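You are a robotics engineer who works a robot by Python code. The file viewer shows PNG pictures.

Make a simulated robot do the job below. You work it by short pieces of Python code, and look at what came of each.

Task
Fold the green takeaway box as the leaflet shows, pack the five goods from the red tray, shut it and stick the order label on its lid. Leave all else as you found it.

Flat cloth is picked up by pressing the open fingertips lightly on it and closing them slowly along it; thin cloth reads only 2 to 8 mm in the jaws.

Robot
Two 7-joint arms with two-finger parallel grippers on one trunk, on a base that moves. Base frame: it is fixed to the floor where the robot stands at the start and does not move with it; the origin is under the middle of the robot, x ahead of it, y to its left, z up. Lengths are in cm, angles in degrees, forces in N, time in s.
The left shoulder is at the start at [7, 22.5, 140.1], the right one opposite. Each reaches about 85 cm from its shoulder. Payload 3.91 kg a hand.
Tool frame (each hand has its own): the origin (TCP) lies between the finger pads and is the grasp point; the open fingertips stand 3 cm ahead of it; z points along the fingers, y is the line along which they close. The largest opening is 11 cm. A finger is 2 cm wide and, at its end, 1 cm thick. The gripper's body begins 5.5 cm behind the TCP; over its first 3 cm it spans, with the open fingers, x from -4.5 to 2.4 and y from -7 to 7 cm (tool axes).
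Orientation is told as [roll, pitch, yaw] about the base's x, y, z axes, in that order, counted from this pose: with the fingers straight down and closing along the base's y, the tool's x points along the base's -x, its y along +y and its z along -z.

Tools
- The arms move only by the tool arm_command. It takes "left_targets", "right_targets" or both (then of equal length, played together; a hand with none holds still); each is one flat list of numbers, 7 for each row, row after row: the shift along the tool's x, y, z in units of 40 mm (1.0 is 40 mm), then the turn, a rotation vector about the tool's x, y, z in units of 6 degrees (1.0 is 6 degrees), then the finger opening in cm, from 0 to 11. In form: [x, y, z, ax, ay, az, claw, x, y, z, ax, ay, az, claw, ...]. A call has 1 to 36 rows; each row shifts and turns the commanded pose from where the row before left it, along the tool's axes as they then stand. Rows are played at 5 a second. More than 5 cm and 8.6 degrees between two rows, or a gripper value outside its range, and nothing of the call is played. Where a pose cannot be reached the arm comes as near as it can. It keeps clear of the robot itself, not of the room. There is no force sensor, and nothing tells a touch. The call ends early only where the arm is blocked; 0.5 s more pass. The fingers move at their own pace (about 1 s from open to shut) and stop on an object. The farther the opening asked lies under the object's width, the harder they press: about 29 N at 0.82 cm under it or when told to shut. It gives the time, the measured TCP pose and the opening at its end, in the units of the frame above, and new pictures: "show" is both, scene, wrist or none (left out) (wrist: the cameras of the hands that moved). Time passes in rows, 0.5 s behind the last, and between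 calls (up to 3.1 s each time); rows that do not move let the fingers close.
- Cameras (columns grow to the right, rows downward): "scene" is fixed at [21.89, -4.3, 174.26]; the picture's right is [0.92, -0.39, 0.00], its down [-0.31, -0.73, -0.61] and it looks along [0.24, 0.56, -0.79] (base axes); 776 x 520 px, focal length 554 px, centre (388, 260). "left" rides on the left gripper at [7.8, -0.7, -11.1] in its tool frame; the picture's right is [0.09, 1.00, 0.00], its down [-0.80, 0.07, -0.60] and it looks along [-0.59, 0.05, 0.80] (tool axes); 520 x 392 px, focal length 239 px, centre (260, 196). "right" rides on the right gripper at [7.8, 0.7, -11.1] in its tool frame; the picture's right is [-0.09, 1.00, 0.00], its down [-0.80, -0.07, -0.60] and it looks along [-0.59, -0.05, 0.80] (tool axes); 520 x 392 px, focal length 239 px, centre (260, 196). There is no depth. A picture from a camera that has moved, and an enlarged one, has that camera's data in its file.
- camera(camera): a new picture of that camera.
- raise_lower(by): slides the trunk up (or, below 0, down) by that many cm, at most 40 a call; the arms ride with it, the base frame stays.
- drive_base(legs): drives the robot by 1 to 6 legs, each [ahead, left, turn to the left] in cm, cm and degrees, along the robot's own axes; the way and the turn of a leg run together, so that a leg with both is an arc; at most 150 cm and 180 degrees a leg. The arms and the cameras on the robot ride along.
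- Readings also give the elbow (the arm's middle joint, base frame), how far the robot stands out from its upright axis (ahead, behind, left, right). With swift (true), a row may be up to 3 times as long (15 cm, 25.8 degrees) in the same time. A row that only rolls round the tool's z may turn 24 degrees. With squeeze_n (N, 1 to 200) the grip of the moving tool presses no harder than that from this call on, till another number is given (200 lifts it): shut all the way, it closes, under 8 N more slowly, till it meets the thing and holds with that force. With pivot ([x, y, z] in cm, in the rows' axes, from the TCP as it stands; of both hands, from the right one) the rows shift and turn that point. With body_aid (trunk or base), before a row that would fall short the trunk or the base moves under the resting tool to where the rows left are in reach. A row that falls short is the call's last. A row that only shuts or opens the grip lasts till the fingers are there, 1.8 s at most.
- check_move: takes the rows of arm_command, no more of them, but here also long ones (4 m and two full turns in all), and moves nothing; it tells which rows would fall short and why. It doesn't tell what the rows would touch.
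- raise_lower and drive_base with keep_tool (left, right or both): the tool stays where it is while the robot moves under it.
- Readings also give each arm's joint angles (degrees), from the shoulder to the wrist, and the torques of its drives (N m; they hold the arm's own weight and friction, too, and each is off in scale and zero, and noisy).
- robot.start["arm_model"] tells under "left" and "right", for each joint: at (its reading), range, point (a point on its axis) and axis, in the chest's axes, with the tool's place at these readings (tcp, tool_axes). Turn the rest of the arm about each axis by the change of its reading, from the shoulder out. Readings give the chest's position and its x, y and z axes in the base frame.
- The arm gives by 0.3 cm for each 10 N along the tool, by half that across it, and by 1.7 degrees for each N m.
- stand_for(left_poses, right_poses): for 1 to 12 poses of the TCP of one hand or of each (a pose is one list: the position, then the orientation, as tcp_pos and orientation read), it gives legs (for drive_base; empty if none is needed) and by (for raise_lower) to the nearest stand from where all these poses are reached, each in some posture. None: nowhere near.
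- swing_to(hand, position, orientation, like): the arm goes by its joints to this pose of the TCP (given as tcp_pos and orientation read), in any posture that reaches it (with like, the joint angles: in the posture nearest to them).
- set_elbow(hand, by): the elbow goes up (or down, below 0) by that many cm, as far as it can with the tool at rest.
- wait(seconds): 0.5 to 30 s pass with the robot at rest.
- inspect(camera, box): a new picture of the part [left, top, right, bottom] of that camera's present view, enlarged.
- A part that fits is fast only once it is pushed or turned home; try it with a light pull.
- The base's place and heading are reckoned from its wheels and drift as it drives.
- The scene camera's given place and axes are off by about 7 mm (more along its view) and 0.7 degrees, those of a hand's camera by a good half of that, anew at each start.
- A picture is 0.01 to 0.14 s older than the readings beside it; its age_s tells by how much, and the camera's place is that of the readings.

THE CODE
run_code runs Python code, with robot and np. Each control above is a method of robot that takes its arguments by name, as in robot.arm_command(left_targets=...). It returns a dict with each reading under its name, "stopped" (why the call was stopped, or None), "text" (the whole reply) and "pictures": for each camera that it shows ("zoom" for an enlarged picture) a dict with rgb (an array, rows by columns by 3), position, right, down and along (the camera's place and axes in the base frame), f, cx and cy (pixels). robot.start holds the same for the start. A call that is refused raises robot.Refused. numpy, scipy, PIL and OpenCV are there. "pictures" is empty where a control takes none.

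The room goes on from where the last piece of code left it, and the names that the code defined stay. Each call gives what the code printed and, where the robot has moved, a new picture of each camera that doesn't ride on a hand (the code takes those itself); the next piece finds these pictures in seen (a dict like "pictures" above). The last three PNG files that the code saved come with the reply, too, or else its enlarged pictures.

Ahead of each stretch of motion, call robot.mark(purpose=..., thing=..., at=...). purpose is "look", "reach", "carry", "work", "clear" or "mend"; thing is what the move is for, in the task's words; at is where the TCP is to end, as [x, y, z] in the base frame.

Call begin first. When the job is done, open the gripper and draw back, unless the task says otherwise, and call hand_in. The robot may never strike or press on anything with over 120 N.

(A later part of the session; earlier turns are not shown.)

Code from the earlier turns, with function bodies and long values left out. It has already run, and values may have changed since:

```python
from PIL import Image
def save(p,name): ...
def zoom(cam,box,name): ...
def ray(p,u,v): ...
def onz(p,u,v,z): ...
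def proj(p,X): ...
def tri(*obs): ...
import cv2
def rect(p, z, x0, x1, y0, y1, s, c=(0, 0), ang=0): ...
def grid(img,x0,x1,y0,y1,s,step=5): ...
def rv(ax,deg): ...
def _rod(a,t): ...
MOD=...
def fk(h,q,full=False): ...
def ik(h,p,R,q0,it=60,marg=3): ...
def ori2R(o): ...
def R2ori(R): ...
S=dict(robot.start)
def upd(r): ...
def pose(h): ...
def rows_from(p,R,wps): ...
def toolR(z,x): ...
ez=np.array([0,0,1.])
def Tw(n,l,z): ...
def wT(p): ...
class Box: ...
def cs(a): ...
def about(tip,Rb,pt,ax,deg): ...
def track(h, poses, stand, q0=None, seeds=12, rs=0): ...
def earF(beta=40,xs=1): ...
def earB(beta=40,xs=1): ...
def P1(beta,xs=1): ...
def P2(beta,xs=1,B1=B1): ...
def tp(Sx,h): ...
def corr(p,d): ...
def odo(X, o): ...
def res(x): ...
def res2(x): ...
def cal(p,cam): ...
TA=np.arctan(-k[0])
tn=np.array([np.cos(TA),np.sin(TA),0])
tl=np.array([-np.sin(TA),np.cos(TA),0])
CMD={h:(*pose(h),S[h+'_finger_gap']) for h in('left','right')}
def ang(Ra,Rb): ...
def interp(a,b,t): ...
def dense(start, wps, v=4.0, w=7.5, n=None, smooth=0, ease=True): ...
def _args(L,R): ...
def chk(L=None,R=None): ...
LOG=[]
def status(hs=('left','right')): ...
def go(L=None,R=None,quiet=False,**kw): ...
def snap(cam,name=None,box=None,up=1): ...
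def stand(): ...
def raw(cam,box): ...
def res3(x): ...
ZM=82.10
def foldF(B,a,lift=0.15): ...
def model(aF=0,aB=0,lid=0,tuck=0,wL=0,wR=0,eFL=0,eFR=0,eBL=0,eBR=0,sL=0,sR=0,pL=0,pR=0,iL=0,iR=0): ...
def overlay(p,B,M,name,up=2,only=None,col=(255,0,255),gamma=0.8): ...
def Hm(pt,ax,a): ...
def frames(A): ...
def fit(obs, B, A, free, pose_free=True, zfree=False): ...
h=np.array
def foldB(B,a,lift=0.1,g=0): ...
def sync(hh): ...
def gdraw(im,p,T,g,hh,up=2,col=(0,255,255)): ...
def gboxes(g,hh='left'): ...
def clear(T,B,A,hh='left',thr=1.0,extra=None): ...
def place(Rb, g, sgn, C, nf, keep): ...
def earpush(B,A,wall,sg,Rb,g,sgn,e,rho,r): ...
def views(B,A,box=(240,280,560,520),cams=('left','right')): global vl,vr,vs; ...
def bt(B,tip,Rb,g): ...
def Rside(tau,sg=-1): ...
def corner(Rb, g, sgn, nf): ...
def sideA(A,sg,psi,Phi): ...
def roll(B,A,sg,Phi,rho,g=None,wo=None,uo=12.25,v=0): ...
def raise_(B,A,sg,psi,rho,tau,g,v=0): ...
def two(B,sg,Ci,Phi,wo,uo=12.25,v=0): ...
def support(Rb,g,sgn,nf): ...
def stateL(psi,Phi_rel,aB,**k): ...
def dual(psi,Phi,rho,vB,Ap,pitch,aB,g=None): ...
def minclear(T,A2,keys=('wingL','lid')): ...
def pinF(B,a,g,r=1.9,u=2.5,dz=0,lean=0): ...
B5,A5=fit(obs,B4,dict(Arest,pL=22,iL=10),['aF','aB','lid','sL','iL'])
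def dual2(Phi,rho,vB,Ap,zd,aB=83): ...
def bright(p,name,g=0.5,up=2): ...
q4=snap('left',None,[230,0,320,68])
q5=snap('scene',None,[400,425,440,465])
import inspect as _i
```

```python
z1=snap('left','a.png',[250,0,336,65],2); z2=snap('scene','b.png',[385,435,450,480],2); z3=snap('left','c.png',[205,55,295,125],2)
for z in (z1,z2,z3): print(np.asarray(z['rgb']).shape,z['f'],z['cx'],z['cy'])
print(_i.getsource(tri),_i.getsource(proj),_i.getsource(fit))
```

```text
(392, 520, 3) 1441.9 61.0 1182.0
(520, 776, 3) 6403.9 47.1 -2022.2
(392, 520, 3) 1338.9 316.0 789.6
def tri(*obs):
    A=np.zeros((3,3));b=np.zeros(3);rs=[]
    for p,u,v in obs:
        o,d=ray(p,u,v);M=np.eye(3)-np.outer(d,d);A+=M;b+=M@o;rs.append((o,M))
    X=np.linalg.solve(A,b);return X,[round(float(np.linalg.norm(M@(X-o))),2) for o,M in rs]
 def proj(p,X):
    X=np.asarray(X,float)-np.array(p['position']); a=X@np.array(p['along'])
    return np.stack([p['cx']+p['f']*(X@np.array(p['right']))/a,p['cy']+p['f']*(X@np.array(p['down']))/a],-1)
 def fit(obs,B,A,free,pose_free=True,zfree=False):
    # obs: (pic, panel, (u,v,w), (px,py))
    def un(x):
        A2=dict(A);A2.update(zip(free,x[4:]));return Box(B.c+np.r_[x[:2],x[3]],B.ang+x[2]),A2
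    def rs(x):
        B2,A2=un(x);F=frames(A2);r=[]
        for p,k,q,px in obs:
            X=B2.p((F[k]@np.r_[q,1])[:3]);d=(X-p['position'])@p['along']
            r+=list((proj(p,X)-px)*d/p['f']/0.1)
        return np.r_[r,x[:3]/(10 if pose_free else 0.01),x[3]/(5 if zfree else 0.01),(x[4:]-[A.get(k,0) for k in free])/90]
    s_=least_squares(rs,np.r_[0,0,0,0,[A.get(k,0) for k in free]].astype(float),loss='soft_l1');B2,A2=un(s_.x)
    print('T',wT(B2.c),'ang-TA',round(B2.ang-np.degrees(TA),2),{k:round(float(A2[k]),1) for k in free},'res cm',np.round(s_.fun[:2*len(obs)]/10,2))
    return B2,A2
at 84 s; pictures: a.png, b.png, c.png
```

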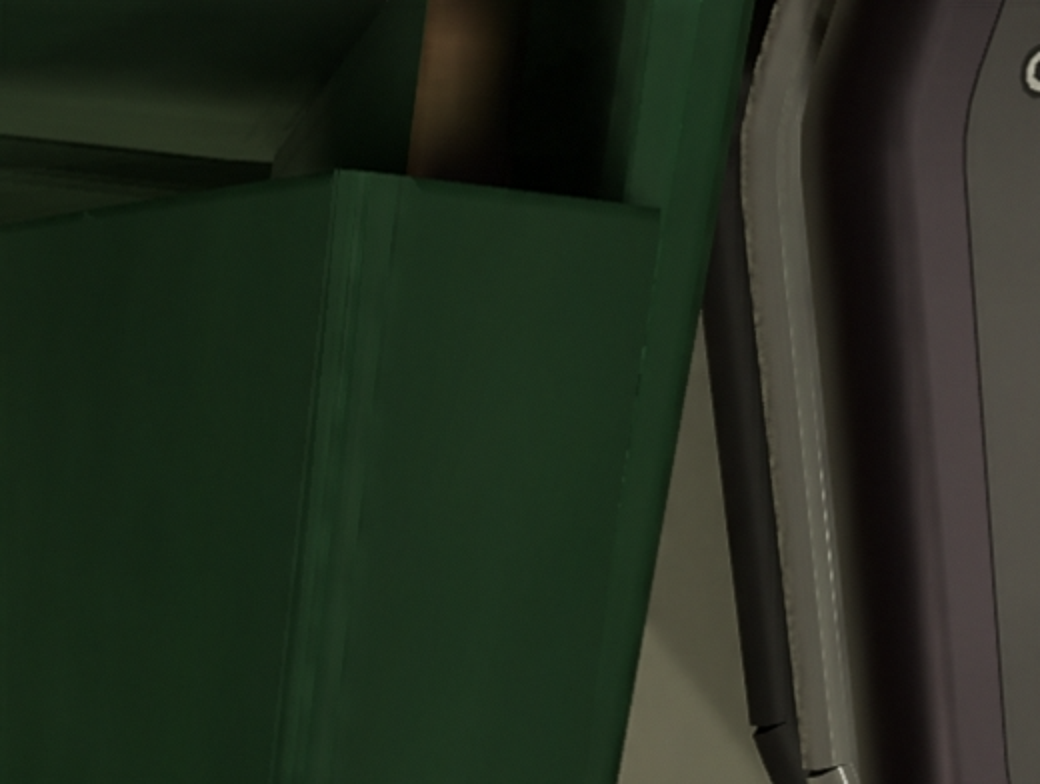

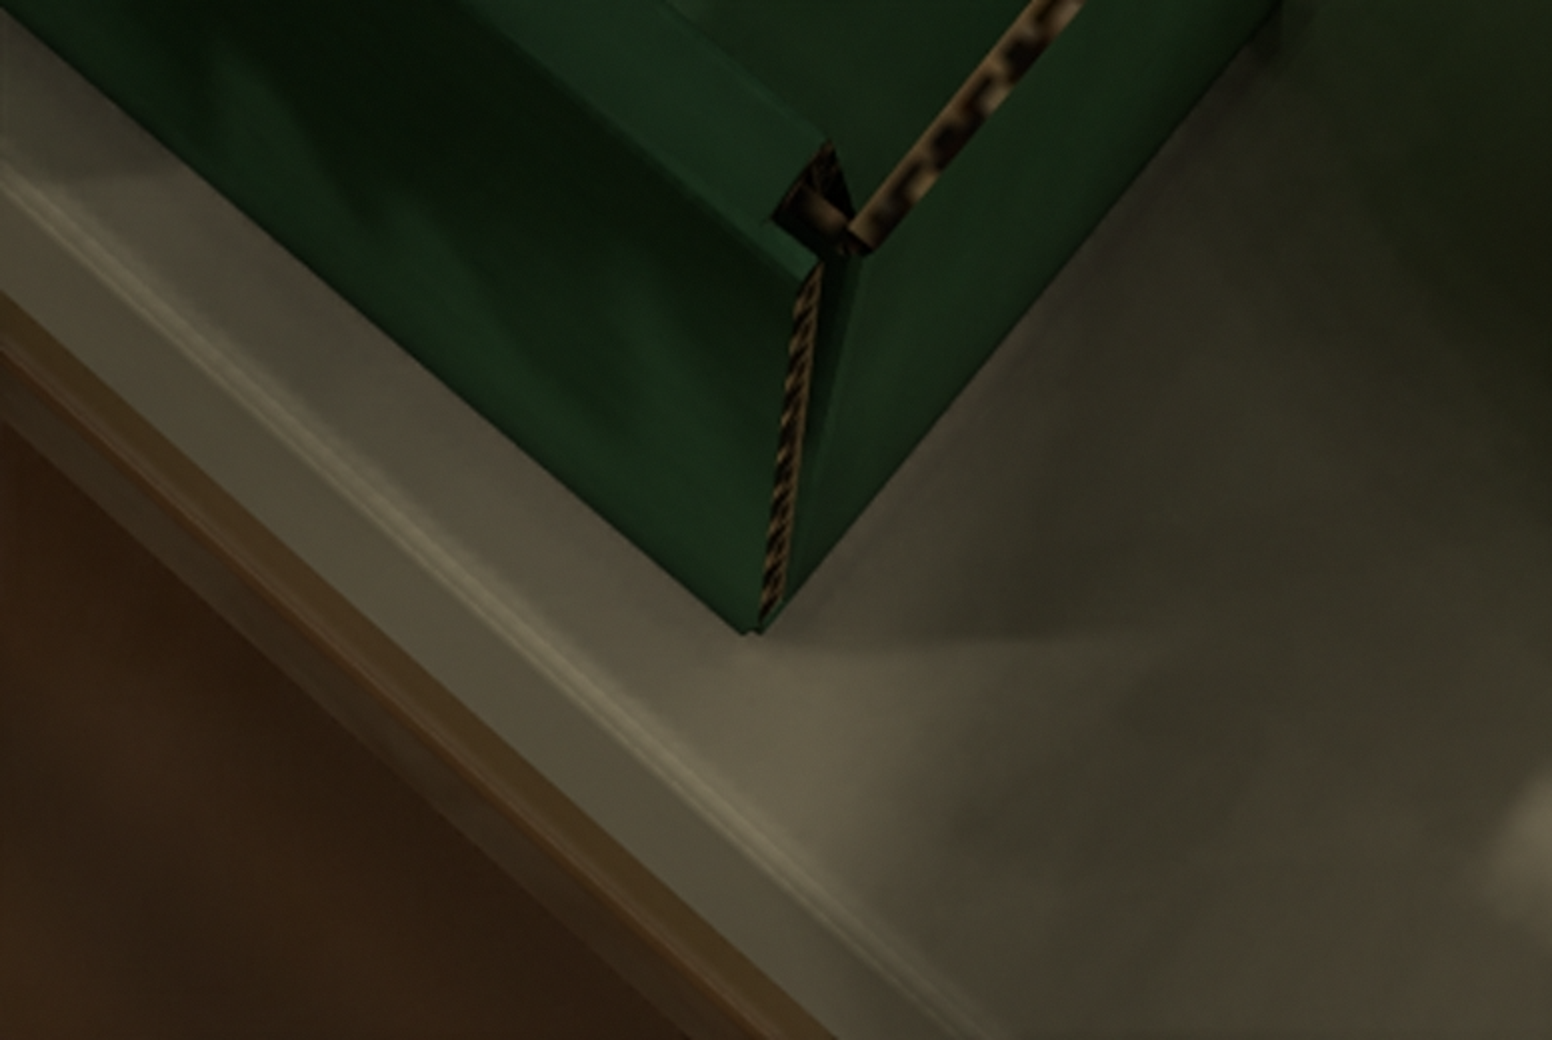

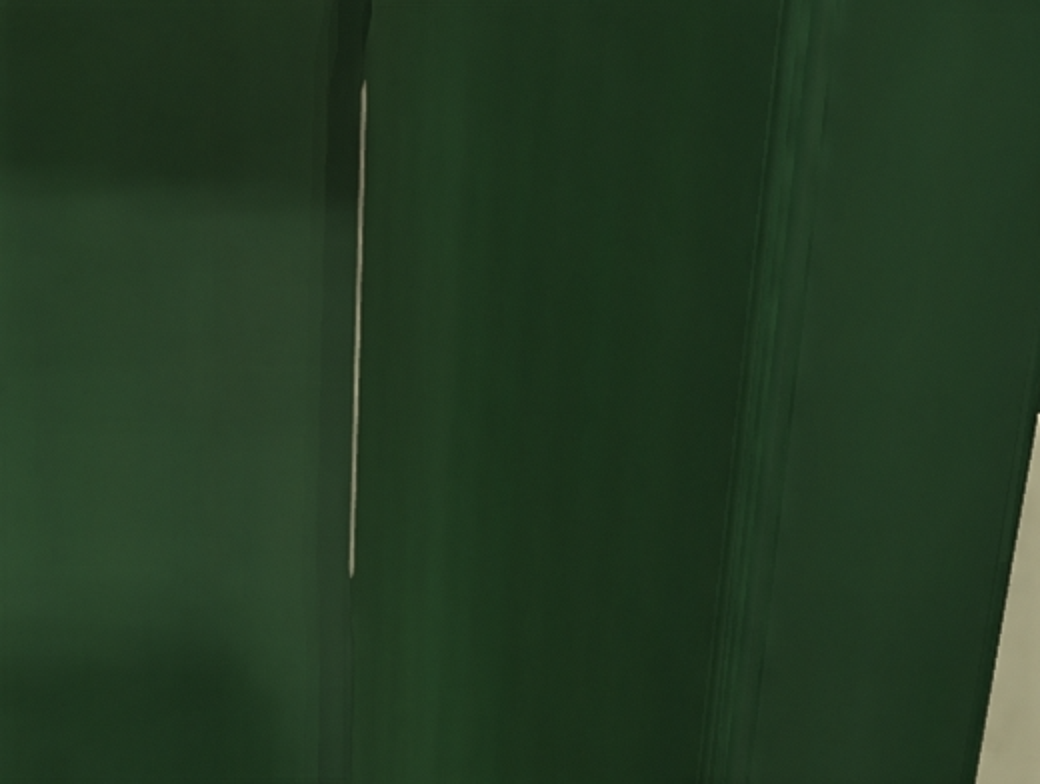

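```python
B=B5
def onplane(p,px,B,axis,val):
    o,d=ray(p,*px);o=B.inv(o);d=B.R.T@d;t=(val-o[axis])/d[axis];return o+t*d
for nm,p,pts in (('scene',z2,[(826,142),(771,217),(805,283),(822,262),(748,632),(872,252),(848,232)]),('left',z1,[(336,171),(660,210)])):
    for q in pts: print(nm,q,np.round(onplane(p,h(q)/2,B,1,-7.35),2))
for a_,b_ in (((826,142),(336,171)),((771,217),(660,210))):
    X,r=tri((z2,*(h(a_)/2)),(z1,*(h(b_)/2)));print(np.round(B.inv(X),2),r)
print(B.inv(z1['position']),B.inv(z2['position']))
# tab line
for q in ((364,82),(352,577)):
    for w in (0.1,0.4,0.7): print(q,np.round(onplane(z3,h(q)/2,B,2,w),2))
print(S['text'] if 'text' in S else S.keys())
```

```text
scene (826, 142) [-10.65  -7.35   7.11]
scene (771, 217) [-11.23  -7.35   6.91]
scene (805, 283) [-10.7   -7.35   4.44]
scene (822, 262) [-10.51  -7.35   4.45]
scene (748, 632) [-10.89  -7.35  -2.57]
scene (872, 252) [-9.86 -7.35  3.23]
scene (848, 232) [-10.22  -7.35   4.41]
left (336, 171) [-9.83 -7.35 25.3 ]
left (660, 210) [-8.9  -7.35 25.61]
[-10.84  -7.6    7.92] [0.11, 0.11]
[-11.5   -7.62   7.94] [0.08, 0.08]
[-10.37  -7.55  15.44] [-36.72 -23.39  92.44]
(364, 82) [-9.16 -5.5   0.1 ]
(364, 82) [-9.18 -5.54  0.4 ]
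(364, 82) [-9.2  -5.58  0.7 ]
(352, 577) [-9.16 -3.06  0.1 ]
(352, 577) [-9.18 -3.15  0.4 ]
(352, 577) [-9.21 -3.23  0.7 ]
clock: 0.0
left_tcp_pos: [19.09, 58.99, 111.04]
left_orientation: [-0.1, 0.1, -0.1]
left_finger_gap: 11.0
left_joint angles: [38.4, 127.0, -74.3, 111.5, -53.0, 16.1, 84.3]
left_joint torques: [-0.27, 16.35, 8.17, -2.69, -0.08, -0.06, -0.03]
left_elbow: [-2.46, 47.54, 153.3]
right_tcp_pos: [37.41, 3.62, 104.02]
right_orientation: [-0.1, 0.1, 0.0]
right_finger_gap: 11.02
right_joint angles: [5.9, -4.8, -40.5, 105.9, 0.5, -113.4, 40.3]
right_joint torques: [11.99, -5.09, 0.08, 12.14, 0.08, -0.03, 0.07]
right_elbow: [11.31, -18.93, 110.65]
trunk travel left (down, up): [-89.6, 4.4]
robot x, y, heading: [0.02, -0.08, -0.0]
stands out: [42.6, 26.5, 66.0, 28.3]
chest position: [0.34, 0.31, 140.1]
chest axes: [[1.0, 0.0, -0.0018], [0.0, 1.0, -0.0026], [0.0018, 0.0026, 1.0]]
at 84 s; pictures: none, as the robot has not moved
```

```python
def Lstate(B=None):
    B=B or B5
    p,R_=pose('left');return np.round(B.inv(p+3*R_[:,2]),2)
print(Lstate())
T1=bt(B5,[-11.3,0,1.5],Rside(0),0);T2=bt(B5,[-11.3,0,-0.5],Rside(0),0)
robot.mark(purpose='work',thing='left inner wall of the green box: press its tabs into the slots',at=T2[0].tolist())
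go([T1]);print(Lstate(),S['left_finger_gap'])
z4=snap('left',None,[250,0,336,65]);z5=snap('scene',None,[385,435,450,480])
go(dense(CMD['left'],[T2],v=0.5,n=4,ease=False));print(Lstate(),S['left_finger_gap'])
z6=snap('left',None,[250,0,336,65]);z7=snap('scene',None,[385,435,450,480])
def side(ps,name,up=1):
    ims=[Image.fromarray(np.asarray(p['rgb']).astype(np.uint8)) for p in ps]
    W=Image.new('RGB',(sum(i.width for i in ims),max(i.height for i in ims)));x=0
    for i in ims: W.paste(i,(x,0));x+=i.width
    if up!=1: W=W.resize((int(W.width*up),int(W.height*up)),Image.BICUBIC)
    W.save(name)
side([z4,z6],'a.png');side([z5,z7],'b.png');c=snap('left','c.png',None,2)
```

```text
[-10.97   0.06   1.51]
t 84.7
left T [43.18 10.46 86.53] err(tool) [ 0.07 -0.11  0.07] 0.2 gap 0.88 q [  6.  -7. -37.  76.  26. -84.  83.] tau [5.44, -9.75, 0.11, 5.59, -0.13, -0.33, -0.08]
[-11.19  -0.07   1.43] 0.88
t 85.9
left T [43.31 10.54 85.97] err(tool) [-0.01 -0.24 -1.37] 0.1 gap 0.86 q [  6.  -8. -36.  75.  21. -83.  85.] tau [0.97, -3.09, 0.74, -1.88, -0.38, 1.39, 0.05]
[-11.06   0.01   0.87] 0.86
at 86 s; pictures: scene, a.png, b.png, c.png
```

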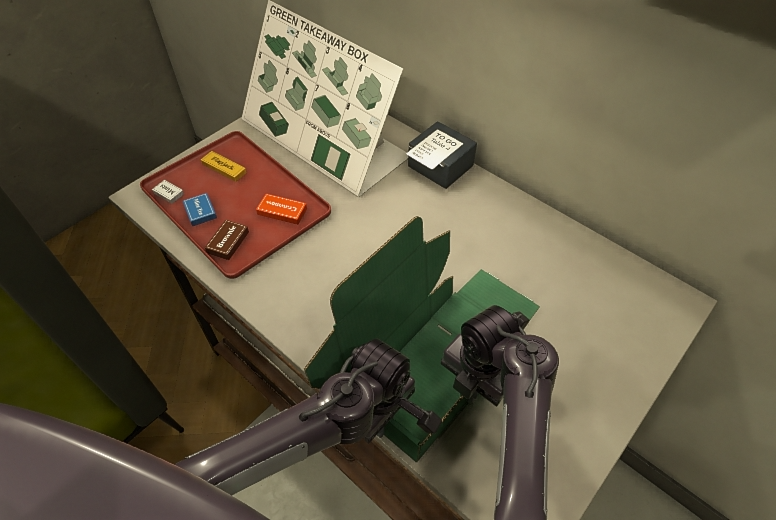

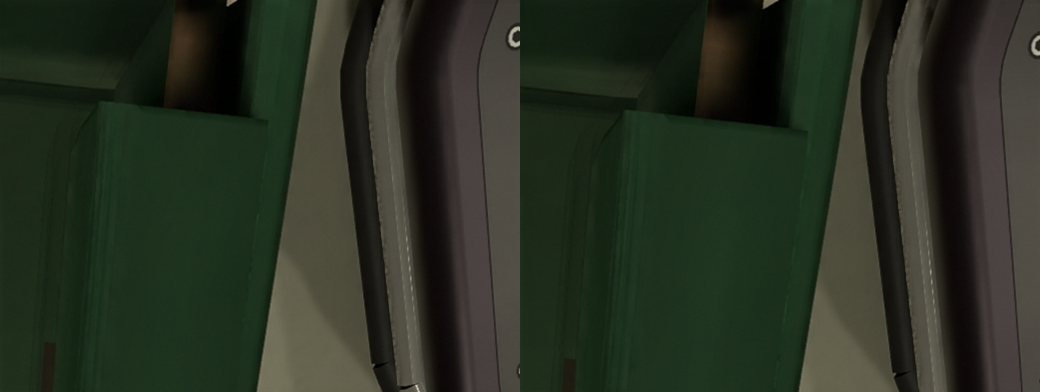

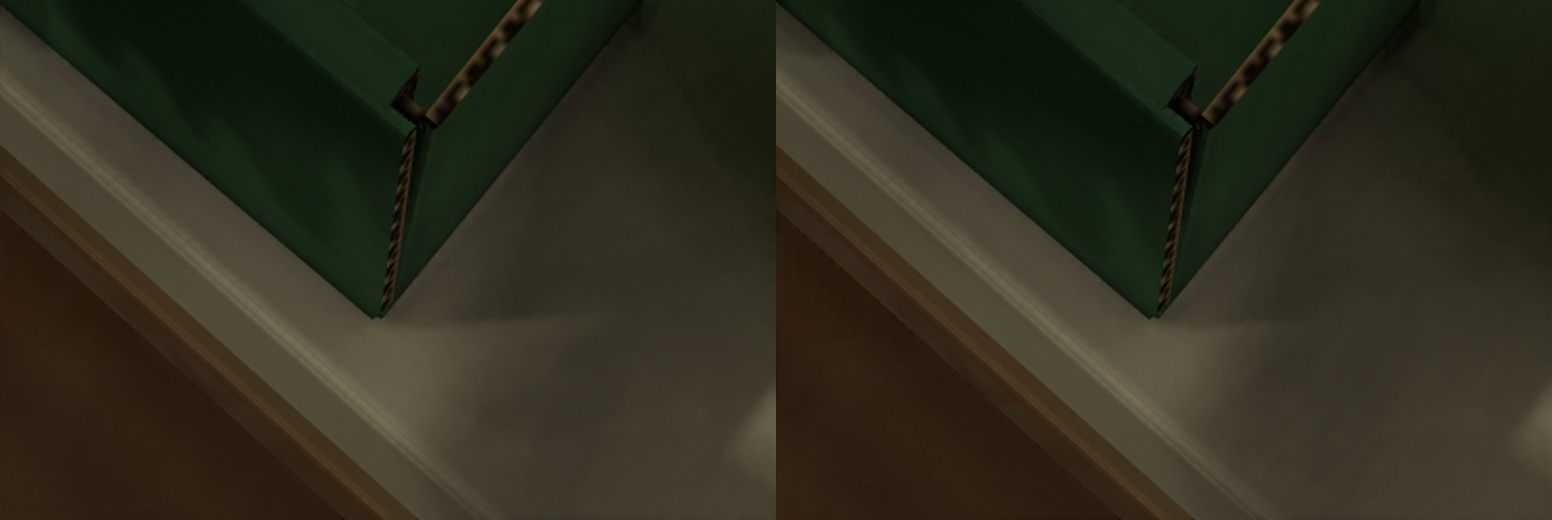

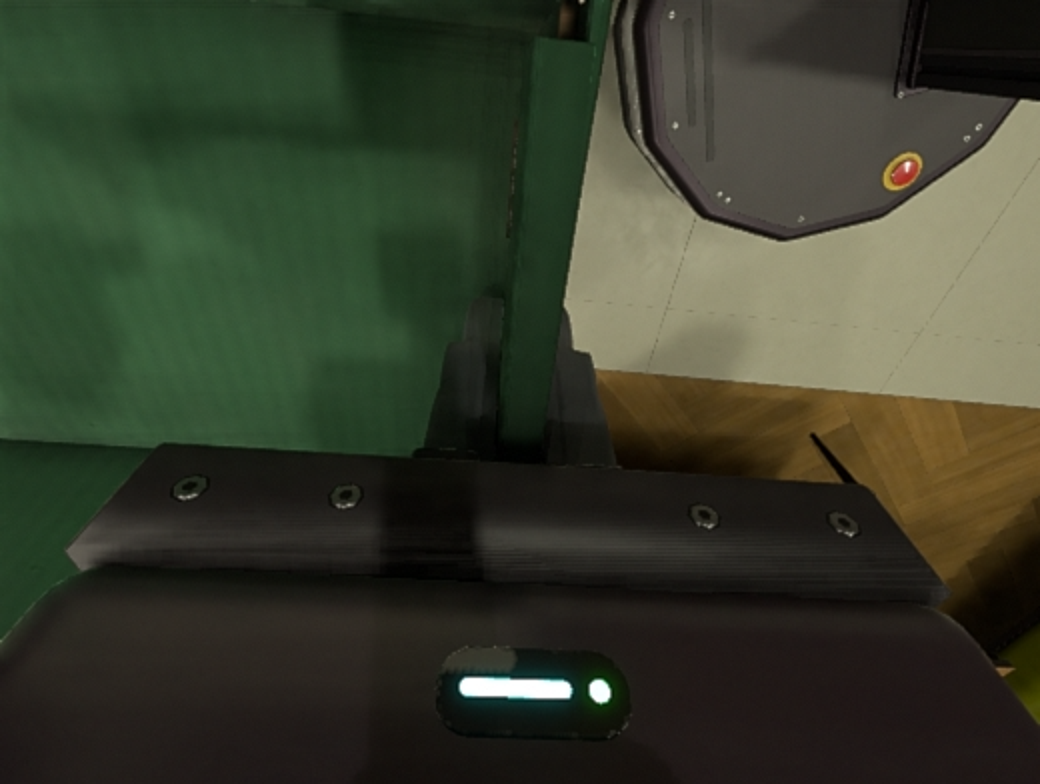

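```python
z8=snap('left',None,[215,55,302,120]);
def br(p,name,g=2.5,up=2):
    a=np.asarray(p['rgb']).astype(float)/255;a=np.clip(a*g,0,1)**0.8
    im=Image.fromarray((a*255).astype(np.uint8));im.resize((int(im.width*up),int(im.height*up)),Image.BICUBIC).save(name)
br(z8,'a.png');z9=snap('left',None,[205,170,292,235]);br(z9,'b.png')
br(z7,'c.png',3,2)
print(B5.inv(z8['position']))
print(LOG[-1])
```

```text
[-10.58  -7.73  14.68]
clock: 85.9
left_tcp_pos: [35.38, 27.11, 85.97]
left_orientation: [0.0, 0.1, 114.8]
left_finger_gap: 0.86
left_joint angles: [6.0, -7.5, -35.8, 74.7, 21.3, -83.4, 85.4]
left_joint torques: [0.97, -3.09, 0.74, -1.88, -0.38, 1.39, 0.05]
left_elbow: [1.02, 19.57, 110.65]
right_tcp_pos: [51.21, 25.42, 87.26]
right_orientation: [-1.8, 0.1, -155.3]
right_finger_gap: 0.28
right_joint angles: [20.6, 3.3, -10.3, 63.7, -47.3, -78.8, -104.6]
right_joint torques: [12.97, -2.45, -0.9, 8.63, -0.6, 0.29, 0.13]
right_elbow: [35.52, -4.32, 112.65]
left joints allow a turn about the tool's z of: [360.0, 0.0]
trunk travel left (down, up): [-89.6, 4.4]
robot x, y, heading: [4.95, -0.97, 44.7]
stands out: [61.2, 26.5, 28.7, 29.6]
chest position: [4.75, -0.97, 140.05]
chest axes: [[0.713, 0.7012, 0.0004], [-0.7012, 0.713, 0.0001], [-0.0003, -0.0004, 1.0]]
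at 86 s; pictures: a.png, b.png, c.png
```

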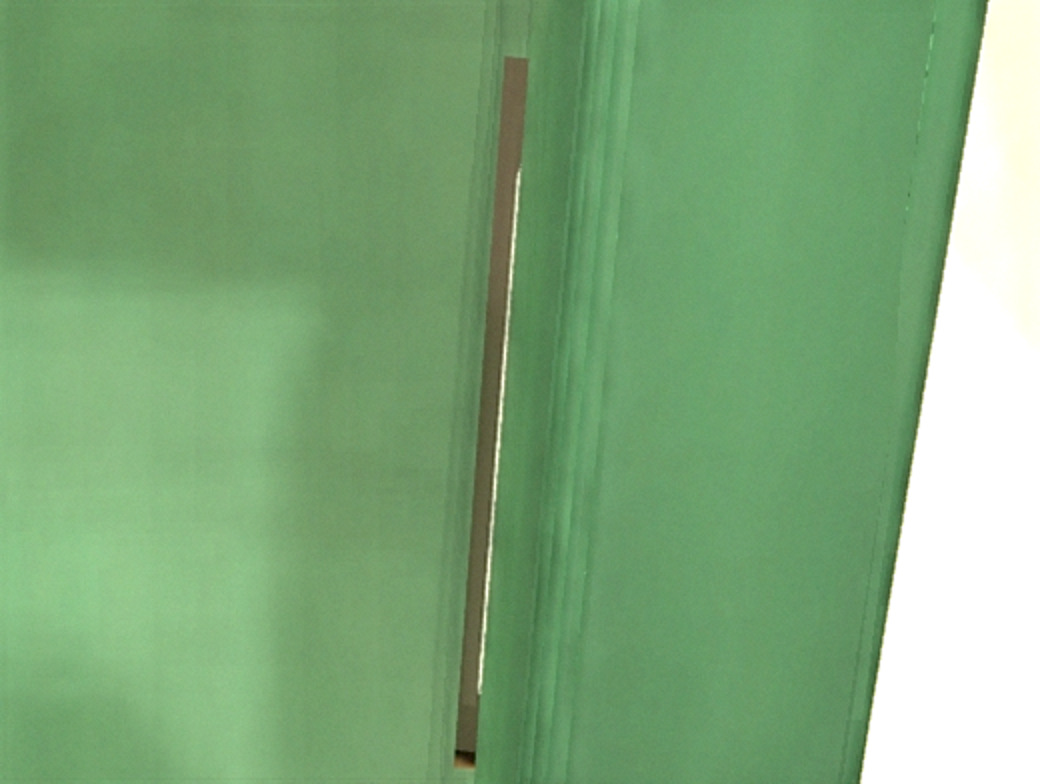

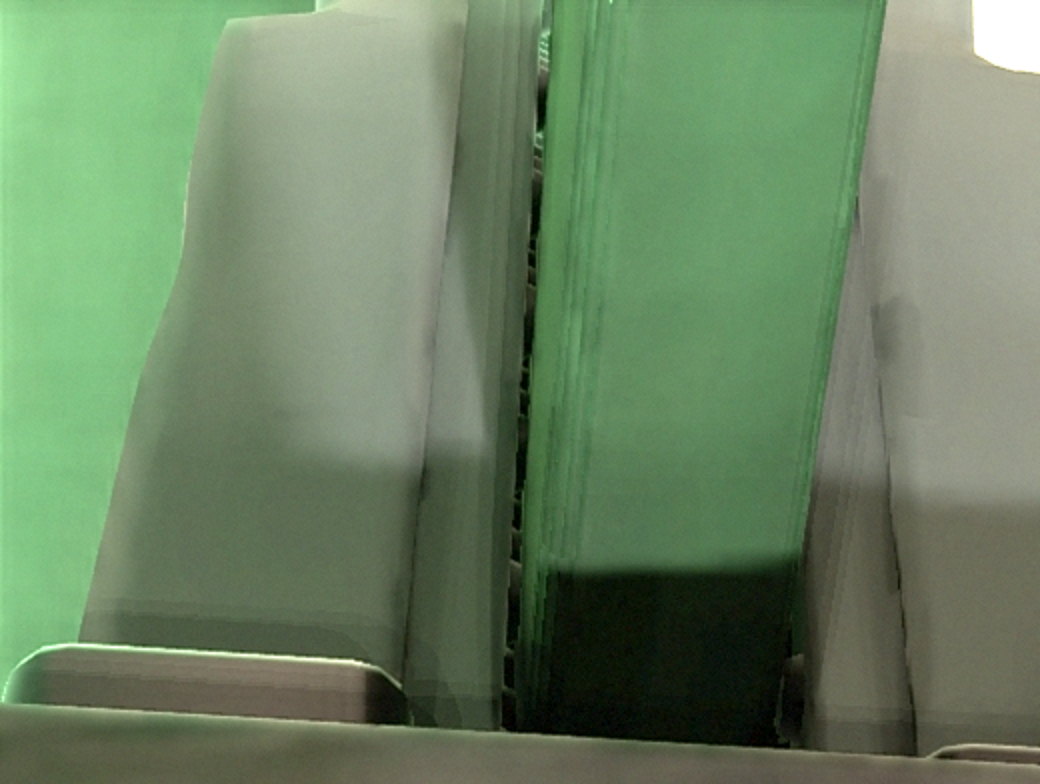

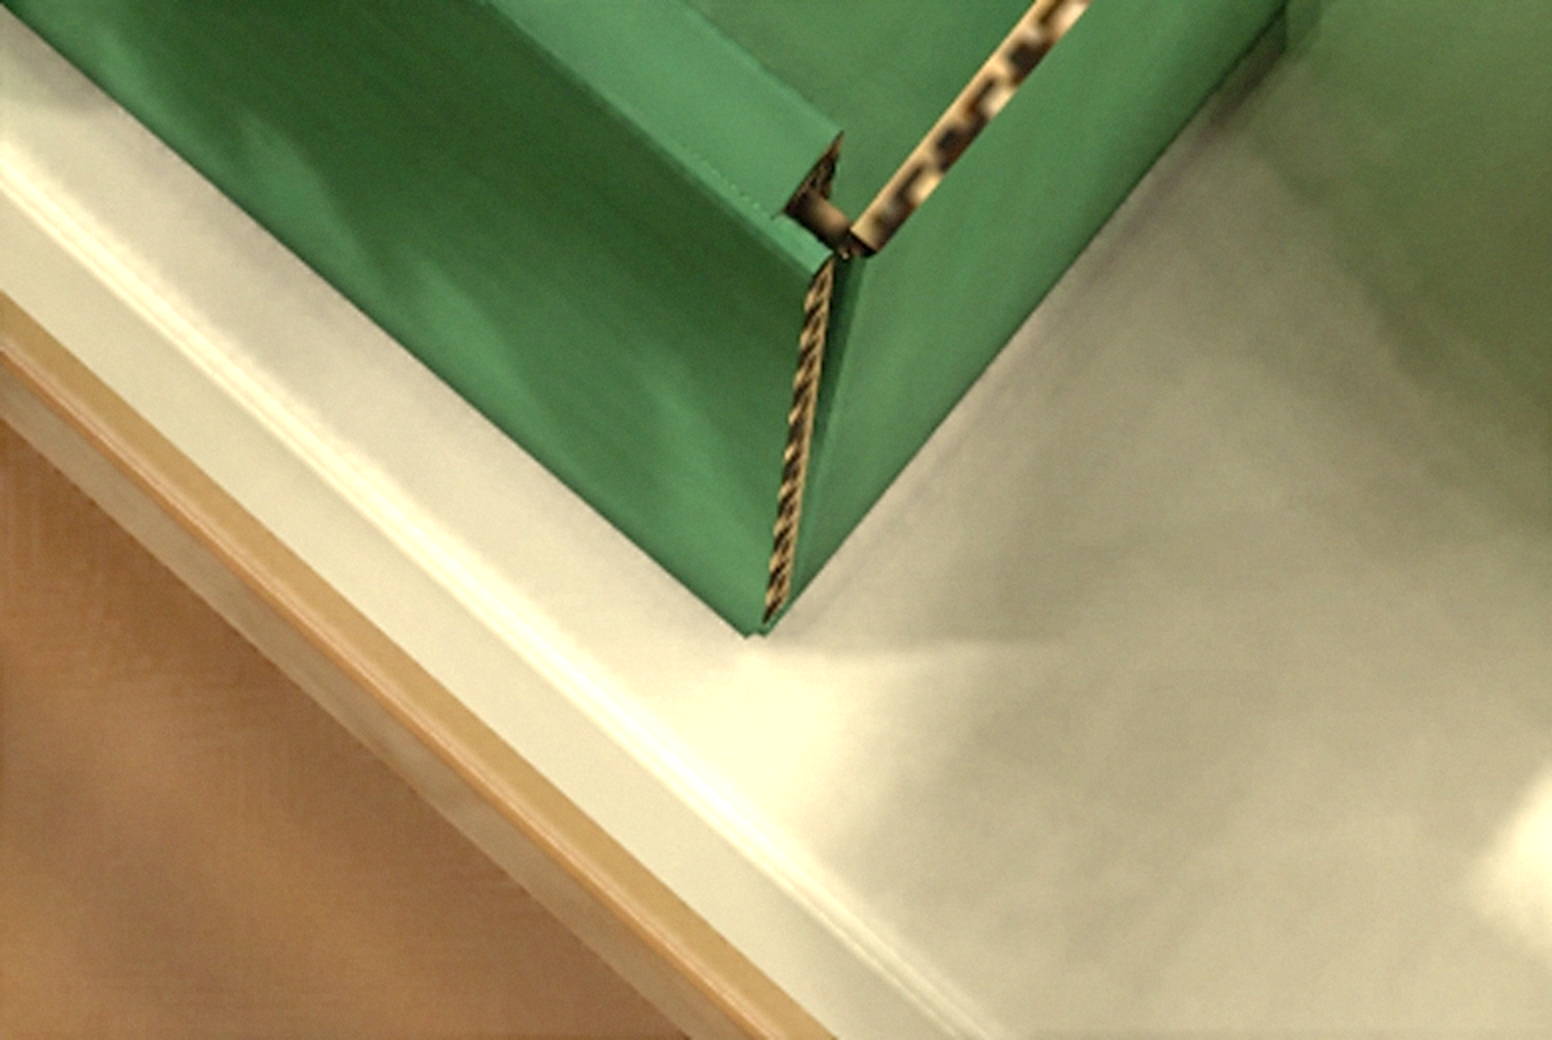

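```python
for q in ((505,57),(528,58),(454,767),(476,768)): print('slot',q,np.round(onplane(z8,h(q)/2,B5,2,0.14),2))
for w in (-0.1,0.14,0.4,0.7):
    a_=onplane(z8,h((521,168))/2,B5,2,w);b_=onplane(z8,h((480,696))/2,B5,2,w);print(w,np.round(a_,2),np.round(b_,2),round((a_[1]+b_[1])/2,3),round(b_[1]-a_[1],3))
print(gboxes(3.0))
```

```text
slot (505, 57) [-10.58  -6.08   0.14]
slot (528, 58) [-10.68  -6.09   0.14]
slot (454, 767) [-10.57  -2.9    0.14]
slot (476, 768) [-10.69  -2.91   0.14]
-0.1 [-10.69  -5.61  -0.1 ] [-10.68  -3.2   -0.1 ] -4.406 2.416
0.14 [-10.69  -5.65   0.14] [-10.68  -3.27   0.14] -4.46 2.377
0.4 [-10.68  -5.69   0.4 ] [-10.68  -3.35   0.4 ] -4.518 2.334
0.7 [-10.68  -5.73   0.7 ] [-10.68  -3.44   0.7 ] -4.586 2.285
{'rail': (array([-2.3, -5.7, -7.6]), array([ 2.3,  5.7, -5.5])), 'house': (array([ -2.4,  -5.2, -11. ]), array([ 2.4,  5.2, -7.6])), 'motor': (array([-4.6, -2.1, -9.7]), array([-2. ,  2.1, -5.5])), 'flange': (array([ -4.,  -4., -15.]), array([  4.,   4., -11.])), 'wrist': (array([ -5.,  -5., -24.]), array([  5.,   5., -15.])), 'cam': (array([  6.8,  -2.7, -14.8]), array([ 11. ,   1.3, -10.2])), 'brk': (array([  3.,  -1., -15.]), array([  8. ,   1. , -12.5])), 'tip+': (array([-1. ,  1.5,  0.7]), array([1. , 2.5, 3. ])), 'fin+': (array([-1.05,  1.5 , -5.5 ]), array([1.05, 3.  , 0.7 ])), 'tip-': (array([-1. , -2.5,  0.7]), array([ 1. , -1.5,  3. ])), 'fin-': (array([-1.05, -3.  , -5.5 ]), array([ 1.05, -1.5 ,  0.7 ]))}
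at 86 s; pictures: none, as the robot has not moved
```

```python
B6=Box(B5.p([0.22,-0.35,0]),B5.ang)
def Rp(tau,phi,sg=-1): return rv([0,1,0],-sg*phi)@rv([1,0,0],tau)@Rside(0)
def pressP(B,tau,phi,wt,v=1.0,sg=-1,clr=0.25,uI=11.0,dz=0,g=None):
    # inner finger's lowest inner corner on the inner wall's face at height wt
    Rb=Rp(tau,phi,sg);c,s=cs(phi);gg=0.98*c+(7.95-wt)*s+clr
    si=-1 if sg<0 else 1   # tool y side of the inner finger
    k=Rb@h([0.9 if tau>0 else 0,si*gg/2,0]);t=h([sg*uI,v,wt])-k;t[1]=v
    rail=t+Rb@h([2.38,0,-8.5]);y=Rb[:,1];rw=rail[2]+(sg*10.9-rail[0])/y[0]*y[2]
    return bt(B,t+ez*dz,Rb,gg if g is None else g),rw
for a in ((0,0,.9),(12,7,.9),(24,14,1.2),(35,20,1.9),(35,20,1.25)): 
    T,rw=pressP(B6,*a);print(a,'rail w',round(rw,2),'gap',round(T[2],2),clear(T,B6,dict(aF=87,aB=86,eFL=90,eBL=90,sL=90,pL=90,iL=90),thr=0.6))
Bn=Box(Tw(55,27,ZM),np.degrees(TA)-90)
print(B5.ang,np.degrees(TA),Bn.R,B5.R)
def Rear(sl,yaw=0):
    c,s=cs(sl);return rv(ez,yaw)@toolR([-s,0,-c],[-c,0,s])
Rw=bt(Bn,[42,-3,13],Rear(50),8)
print(wT(Rw[0]))
R0=CMD['right'];Ra=(R0[0]+ez*0.5,R0[1],3.0);Rb_=(R0[0]+ez*8.5-tl*0.5,R0[1],3.0)
WR=dense(Ra,[Rb_,Rw],v=4.5,w=8,smooth=1)
print(len(WR));r=track('right',[(w[0],w[1]) for w in WR],stand(),S['right_joint angles']);print(r[1:3],np.round(r[3][::3]))
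WL=[pressP(B6,35*t,20*t,0.9+1.0*t*t,v=t*1.0+0.35*(1-t))[0] for t in np.linspace(0,1,8)[1:]]
r=track('left',[(w[0],w[1]) for w in WL],stand(),S['left_joint angles']);print(r[1:3],np.round(r[3][::2]))
```

```text
(0, 0, 0.9) rail w 9.4 gap 1.23 {'earBL/tip+': 0.5, 'earBL/fin+': 0.5, 'earBL/tip-': 0.4, 'earBL/fin-': 0.4, 'outerL/tip+': 0.4, 'outerL/fin+': 0.4, 'outerL/tip-': 0.6, 'outerL/fin-': 0.6, 'spineL/fin+': 0.4, 'spineL/fin-': -0.1, 'innerL/tip-': -0.1, 'innerL/fin-': -0.1}
(12, 7, 0.9) rail w 8.95 gap 2.08 {'earBL/tip-': 0.4, 'outerL/fin+': 0.4, 'outerL/tip-': 0.6, 'spineL/fin+': 0.4, 'innerL/tip-': -0.1, 'innerL/fin-': 0.1}
(24, 14, 1.2) rail w 8.56 gap 2.83 {'earBL/tip-': 0.5, 'outerL/fin+': 0.4, 'outerL/tip-': 0.6, 'spineL/fin+': 0.4, 'innerL/tip-': -0.1, 'innerL/fin-': 0.4}
(35, 20, 1.9) rail w 8.37 gap 3.24 {'earBL/tip-': 0.5, 'outerL/fin+': 0.4, 'outerL/tip-': 0.5, 'spineL/rail': 0.4, 'spineL/fin+': 0.4, 'innerL/rail': 0.4, 'innerL/tip-': -0.0, 'innerL/fin-': 0.5}
(35, 20, 1.25) rail w 7.72 gap 3.46 {'front/house': 0.6, 'earBL/tip-': 0.5, 'earFL/rail': 0.4, 'outerL/rail': 0.1, 'outerL/fin+': 0.4, 'outerL/tip-': 0.6, 'spineL/rail': -0.1, 'spineL/fin+': 0.4, 'innerL/rail': -0.1, 'innerL/tip-': -0.1, 'innerL/fin-': 0.5}
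24.756928680421694 23.77972000736562 [[ 0.4   0.92  0.  ]
 [-0.92  0.4   0.  ]
 [ 0.    0.    1.  ]] [[ 0.91 -0.42  0.  ]
 [ 0.42  0.91  0.  ]
 [ 0.    0.    1.  ]]
[ 52.   -17.3   97.03]
15
(np.float64(5.648310361404471), np.float64(3.0)) [[  20.    2.   -6.   67.  -56.  -84.  -99.]
 [  10.   -6.   11.   88.  -64.  -90. -120.]
 [   7.  -15.   33.   97.  -81.  -84. -146.]
 [   2.  -20.   42.  104.  -81.  -75. -169.]
 [ -14.   57.   -4.   98.  -55.    7. -152.]]
(np.float64(0.0009319422773757355), np.float64(4.129447695600206)) [[  10.   -6.  -43.   72.   24.  -87.   89.]
 [  18.   -7.  -54.   63.   27.  -95.   94.]
 [  25.  -12.  -61.   51.   25. -101.   98.]
 [  30.  -19.  -66.   37.   20. -104.  102.]]
at 86 s; pictures: none, as the robot has not moved
```

```python
print(MOD['left']['rng'].tolist(),MOD['right']['rng'].tolist())
def Rear(sl,yaw=0):
    c,s=cs(sl);return rv(ez,yaw)@toolR([-s,0,-c],[c,0,-s])
def tilt(B,a):
    # box frame tilted about the right hinge (left side up)
    Q=rv([0,1,0],a);pt=h([11.7,0,0.]);return lambda tip,Rb,g:bt(B,pt+Q@(h(tip,float)-pt),Q@Rb,g)
def RsideT(tau,t2): return rv([0,1,0],tau)@rv([1,0,0],t2)@Rside(0)
def seqR(Bn):
    return [bt(Bn,[38,-3,13],Rear(35),8),bt(Bn,[17,-5,6],Rear(50),8),bt(Bn,[16,4,6],Rear(52),10),bt(Bn,[12,0,6],Rear(45),6),bt(Bn,[15.4,0,4.7],Rear(55),6),
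      bt(Bn,[32,0,12],RsideT(60,0),4),bt(Bn,[22,0,7],RsideT(70,0),4),bt(Bn,[12,0,9],RsideT(75,10),8),bt(Bn,[8,0,7],RsideT(35,15),8),bt(Bn,[11,0,1.5],RsideT(0,25),3),pressP(Bn,35,20,1.25,sg=1)[0]]
def seqL(Bn,tau=33):
    g=lambda a:tilt(Bn,a)([-11.38,1,2.2],Rp(tau,0),0)
    return [g(0),g(30),g(62),g(30),g(0)]
def trial(hh,st,seq,start,q0):
    W=[];idx=[];cur=start
    for s_ in seq:
        W+=dense(cur,[s_],v=4,w=10,ease=False);cur=s_;idx.append(len(W)-1)
    Rc=rv(ez,st[2]);pc=np.array([st[0],st[1],st[3]])+Rc@np.array([.34,.31,0]);q=np.array(q0,float);out=[];e=0
    for i,w in enumerate(W):
        q,e1,a1=ik(hh,Rc.T@(w[0]-pc),Rc.T@w[1],q,it=25);e=max(e,e1+a1/3)
        if i in idx: out.append((np.round(q).astype(int).tolist(),round(e,1)));e=0
    return out
for l_ in (27,):
  for yaw in (-90,):
    Bn=Box(Tw(55,l_,ZM),np.degrees(TA)+yaw)
    for o in trial('right',stand(),seqR(Bn),Rb_,S['right_joint angles']):print('R',o)
    for o in trial('left',stand(),[pressP(B6,35,20,1.25)[0],bt(B6,[-11.38,1,2.2],Rp(33,0),0)]+seqL(Bn),CMD['left'],S['left_joint angles']):print('L',o)
```

```text
[[-66.0, 170.0], [-23.0, 147.0], [-147.0, 147.0], [2.0, 144.0], [-84.0, 84.0], [-115.0, 115.0], [-172.0, 172.0]] [[-66.0, 170.0], [-23.0, 147.0], [-147.0, 147.0], [2.0, 144.0], [-84.0, 84.0], [-115.0, 115.0], [-172.0, 172.0]]
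R ([6, -20, 33, 105, 43, -111, -142], np.float64(0.0))
R ([21, -20, 21, 68, 81, -112, -169], np.float64(9.7))
R ([51, -20, 82, 40, 53, -72, -169], np.float64(9.8))
R ([56, -20, 88, 30, 59, -55, -169], np.float64(7.4))
R ([48, -20, 83, 39, 49, -76, -169], np.float64(6.7))
R ([27, -20, 55, 77, 58, -112, -81], np.float64(5.0))
R ([41, -20, 78, 53, 71, -100, -106], np.float64(1.7))
R ([63, -20, 130, 54, 73, -67, -132], np.float64(0.0))
R ([75, -20, 144, 48, 52, -17, -117], np.float64(10.6))
R ([58, -20, 126, 5, 43, 44, -79], np.float64(12.3))
R ([58, -20, 119, 5, 47, 54, -75], np.float64(16.3))
L ([30, -20, -66, 34, 20, -103, 102], np.float64(0.0))
L ([26, -7, -77, 57, 31, -98, 108], np.float64(0.0))
L ([31, 29, -46, 60, -30, -25, 50], np.float64(0.0))
L ([37, 33, -65, 88, -11, -65, 43], np.float64(0.0))
L ([60, 15, -100, 85, -1, -100, 43], np.float64(0.0))
L ([35, 33, -63, 88, -9, -66, 40], np.float64(0.0))
L ([29, 27, -40, 60, -30, -27, 45], np.float64(0.0))
at 86 s; pictures: none, as the robot has not moved
```

```python
def sols(hh,T,st,n=25,rs=0,top=3):
    Rc=rv(ez,st[2]);pc=np.array([st[0],st[1],st[3]])+Rc@np.array([.34,.31,0]);m=MOD[hh];rng=np.random.default_rng(rs);out=[]
    for s in range(n):
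        q=m['rng'][:,0]+(m['rng'][:,1]-m['rng'][:,0])*(0.1+0.8*rng.random(7))
        q,e,a=ik(hh,Rc.T@(T[0]-pc),Rc.T@T[1],q,it=70)
        if e+a/3<0.3:
            mg=np.minimum(q-m['rng'][:,0],m['rng'][:,1]-q).min()
            if not any(np.abs(q-o[1]).max()<25 for o in out): out.append((mg,q))
    out.sort(key=lambda o:-o[0]);return [(int(o[0]),np.round(o[1]).astype(int).tolist()) for o in out[:top]]
def RearU(sl,yaw=0):
    c,s=cs(sl);return rv(ez,yaw)@toolR([-s,0,-c],[-c,0,s])
Bn=Box(Tw(55,27,ZM),np.degrees(TA)-90)
for nm,T in (('earU',bt(Bn,[17,-5,6],RearU(50),8)),('earD',bt(Bn,[17,-5,6],Rear(50),8)),('earU2',bt(Bn,[12,0,6],RearU(50),8)),('earD2',bt(Bn,[12,0,6],Rear(50),8)),('raise',bt(Bn,[22,0,7],RsideT(65,0),4)),('roll',bt(Bn,[12,0,9],RsideT(75,10),8)),('roll2',bt(Bn,[8,0,7],RsideT(35,15),8)),('vert',bt(Bn,[11,0,1.5],RsideT(0,25),3)),('press',pressP(Bn,35,20,1.25,sg=1)[0])):
    print(nm,sols('right',T,stand(),n=14))
print(wT(np.r_[stand()[:2],0]),stand())
```

```text
earU [(35, [58, 43, -112, 86, -2, 8, -124]), (20, [25, 40, -59, 84, -32, 1, -151]), (11, [3, -6, 16, 76, -71, -44, 161])]
earD [(43, [53, 44, -104, 86, -7, 7, 51]), (33, [9, 26, -27, 81, -51, -12, 10]), (14, [3, -1, 10, 76, -69, -38, -15])]
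earU2 [(35, [61, 32, -111, 72, -4, 13, -119]), (24, [38, 31, -69, 69, -32, 6, -147]), (13, [15, -10, 19, 61, -62, -49, 151])]
earD2 [(42, [57, 33, -104, 72, -9, 12, 56]), (32, [22, 19, -31, 65, -51, -11, 8]), (15, [15, -7, 14, 61, -62, -45, -26])]
raise [(39, [40, 47, -87, 73, -5, 32, 132]), (24, [13, 27, -19, 63, -60, 12, 87]), (3, [43, -20, 77, 53, 81, -95, -114])]
roll [(49, [15, 26, -42, 69, -25, 21, 104]), (40, [32, 35, -79, 71, 7, 24, 132]), (32, [8, 10, -10, 63, -51, 7, 79])]
roll2 [(42, [42, 25, -74, 78, -27, -28, 130]), (37, [20, 14, -41, 78, -30, -39, 99])]
vert [(27, [45, 5, -79, 56, -41, -58, 130]), (27, [31, 5, -62, 61, -12, -68, 91]), (12, [18, -11, -41, 57, 39, -60, 27])]
press [(16, [35, -7, -75, 45, 20, -79, 62]), (13, [47, -9, -83, 37, -41, -73, 123])]
[ 4.14 -2.88  0.  ] (4.95, -0.97, 44.7, 140.05)
at 86 s; pictures: none, as the robot has not moved
```

```python
def fkw(hh,q,st=None):
    st=st or stand();Rc=rv(ez,st[2]);pc=np.array([st[0],st[1],st[3]])+Rc@np.array([.34,.31,0]);p,R_=fk(hh,np.array(q,float));return pc+Rc@p,Rc@R_
def ikw(hh,T,q0,st=None):
    st=st or stand();Rc=rv(ez,st[2]);pc=np.array([st[0],st[1],st[3]])+Rc@np.array([.34,.31,0]);return ik(hh,Rc.T@(T[0]-pc),Rc.T@T[1],q0,it=80)
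Rw=bt(Bn,[35,5,13],Rear(48),8);print(wT(Rw[0]))
qw=ikw('right',Rw,[9,26,-27,81,-51,-12,10]);qb=ikw('right',Rb_,S['right_joint angles']);print(np.round(qw[0]),qw[1:],np.round(qb[0]))
mid=[(*fkw('right',qb[0]+(qw[0]-qb[0])*t),3+5*t) for t in (.2,.4,.6,.8)]
for m_ in mid: print(wT(m_[0]+3*m_[1][:,2]),np.round([m_[1][:,2]@tn,m_[1][:,2]@tl,m_[1][2,2]],2))
WR=[Ra]+dense(Ra,[Rb_,Rw],v=4.5,w=8,smooth=1);chk(None,WR)
r=track('right',[(w[0],w[1]) for w in WR],stand(),S['right_joint angles']);print(r[1:3],np.round(r[3][::3]))
WR2=[Ra]+dense(Ra,[Rb_]+mid+[Rw],v=4.5,w=8,smooth=1);chk(None,WR2)
r=track('right',[(w[0],w[1]) for w in WR2],stand(),S['right_joint angles']);print(r[1:3],np.round(r[3][::3]))
```

```text
[ 60.   -10.23  97.11]
[ 21.  55. -34.  79. -57.  15.  20.] (np.float64(7.730287011949404e-07), np.float64(3.4971815323578774e-06)) [  16.   -7.    4.   80.  -49.  -98. -113.]
[62.88  2.66 92.34] [ 0.21  0.19 -0.96]
[65.8   2.34 92.83] [ 0.31  0.36 -0.88]
[65.81  0.81 93.19] [ 0.28  0.52 -0.81]
[63.56 -2.61 93.67] [ 0.16  0.65 -0.74]
check 16 rows: right hand would fall short: row 8, 9, 10, 11, 12, 13, 14, 15, 16 (row 8: the arm would meet the robot's body; short by 1.1 cm and 8.0 degrees; another posture of the arm reaches the last pose; with body_aid the robot looks for a place from which the rows are in reach)
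(np.float64(0.002107897345893388), np.float64(3.0)) [[  22.    5.  -13.   62.  -55.  -77.  -96.]
 [  18.   -9.   13.   76.  -58.  -98. -104.]
 [  20.  -18.   31.   81.  -43. -104. -112.]
 [  20.  -20.   35.   85.   -4. -105. -134.]
 [  24.  -20.   44.   84.   21. -108. -143.]
 [  28.  -20.   53.   84.   32. -109. -142.]]
check 18 rows: every row is in reach
(np.float64(7.409517873596521e-06), np.float64(5.203047910155263)) [[ 22.   5. -13.  62. -55. -77. -96.]
 [ 18.  -3.   4.  78. -58. -90. -98.]
 [ 16.   5.  -1.  80. -48. -70. -84.]
 [ 14.   4.  10.  80. -54. -59. -70.]
 [ 15.   6.  21.  74. -74. -51. -44.]
 [ 14.  32.  -1.  74. -76. -15.  -5.]]
at 86 s; pictures: scene
```

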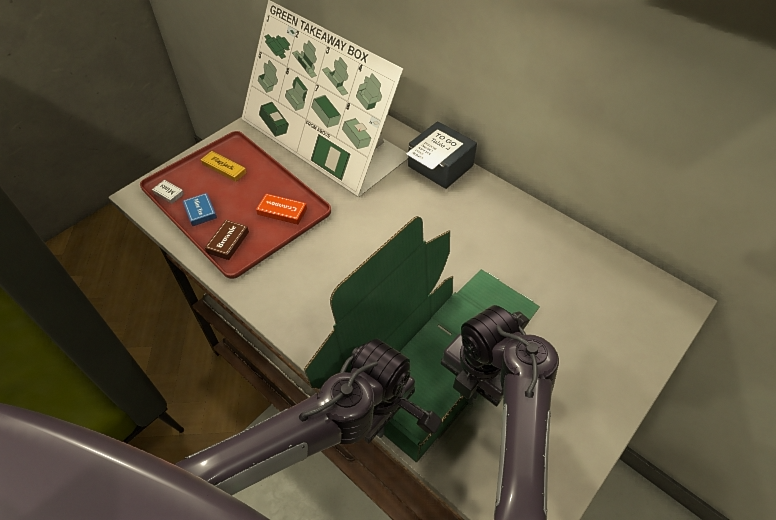

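```python
A6=dict(aF=87,aB=86,eFL=90,eBL=90,sL=90,pL=90,iL=90)
print([clear(w,B6,A6,'right',1.0) for w in WR2[3:]])
Lh=(bt(B5,[-11.16,0,0.7],Rside(0),0))
ts=np.array([.08,.22,.38,.54,.7,.85,.95,1])
WL=[pressP(B6,35*t,20*t,0.9+1.0*t*t,v=t*1.0+0.35*(1-t))[0] for t in ts]
gs=[w[2] for w in WL];WL=[(w[0],w[1],gs[min(i+1,len(gs)-1)]) for i,w in enumerate(WL)]
WL=[interp(CMD['left'],Lh,.6)]+[Lh]*(len(WR2)-len(WL)+1)+WL
WR3=WR2+[WR2[-1]]*(len(WL)-len(WR2))
print(len(WL),len(WR3),np.round(gs,2))
if chk(WL,WR3):
    robot.mark(purpose='work',thing='left inner wall of the green box: bring the hand\'s rail over its top',at=WL[-1][0].tolist())
    go(WL,WR3);print(Lstate(B6))
    a=snap('left','a.png',None,2);b=snap('right','b.png',None,2);c=snap('scene','c.png',[240,280,560,520])
```

```text
[{}, {}, {}, {}, {}, {}, {}, {}, {}, {}, {}, {}, {}, {}, {}]
20 20 [1.43 1.76 2.13 2.48 2.79 3.04 3.18 3.24]
check 20 rows: left hand would fall short: row 16, 17, 18 (row 16: the arm would meet the robot's body; short by 0.3 cm and 6.0 degrees; no clear posture reaches the last pose from here; it does with the base 0.0 cm ahead and -10.0 to the left; it does with the tool turned by [5.0, -25.0, -16.0] degrees about the base axes; with body_aid the robot looks for a place from which the rows are in reach)
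at 86 s; pictures: scene
```

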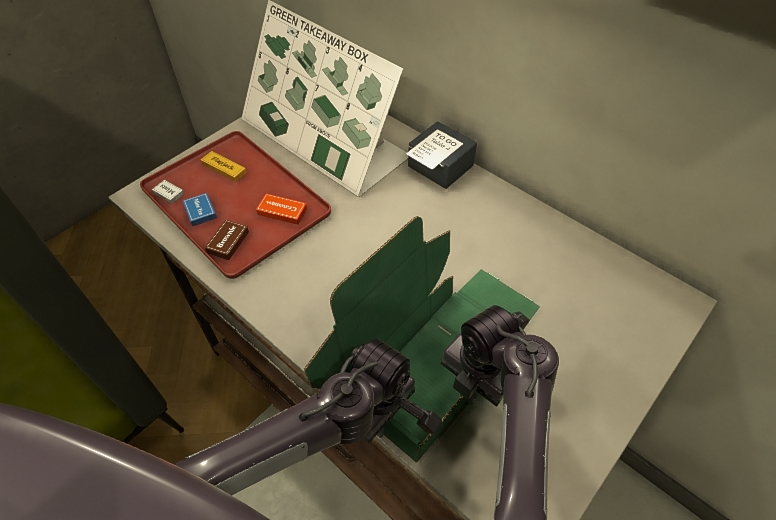

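```python
Bn=Box(Tw(55,27,ZM),np.degrees(TA)-90)
def mv(T,Ba,Bb): # the same grip on the box in another place
    return (Bb.p(Ba.inv(T[0])),Bb.R@Ba.R.T@T[1],T[2])
def Bi(Ba,Bb,t,z=0): return Box(Ba.c+(Bb.c-Ba.c)*t+ez*z,Ba.ang+(Bb.ang-Ba.ang)*t)
Lg=bt(B5,[-11.16,0,0.9],Rside(0),0)
tt=np.linspace(0,1,15)[1:];tt=0.5*tt+0.5*(1-np.cos(np.pi*tt))/2
WLc=[mv(Lg,B6,Bi(B6,Bn,t,1.2*min(1,np.sin(np.pi*t)*2.5))) for t in tt]
WL=[interp(CMD['left'],Lh,.6)]+[Lh]*6+[(Lg[0]+ez*0.3,Lg[1],0)]+WLc
WR3=WR2+[WR2[-1]]*(len(WL)-len(WR2))
print(len(WL),max(ang(a[1],b[1]) for a,b in zip(WL[:-1],WL[1:])))
Bs=[B6]*8+[Bi(B6,Bn,t,1) for t in tt]
print([clear(w,b_,A6,'right',1.5) for w,b_ in list(zip(WR3,Bs))[4:]])
ok=chk(WL,WR3)
WT=[pressP(Bn,35*t,20*t,0.9+1.0*t*t,v=t*1.0+0.35*(1-t))[0] for t in ts]
chk(WL+WT+[pressP(Bn,35,20,0.2)[0]],WR3+[WR3[-1]]*9)
```

```text
22 8.310269384704453
[{}, {}, {}, {}, {}, {}, {}, {}, {}, {}, {}, {}, {}, {}, {}, {}, {}, {}]
check 22 rows: every row is in reach
check 31 rows: every row is in reach
at 86 s; pictures: scene
```

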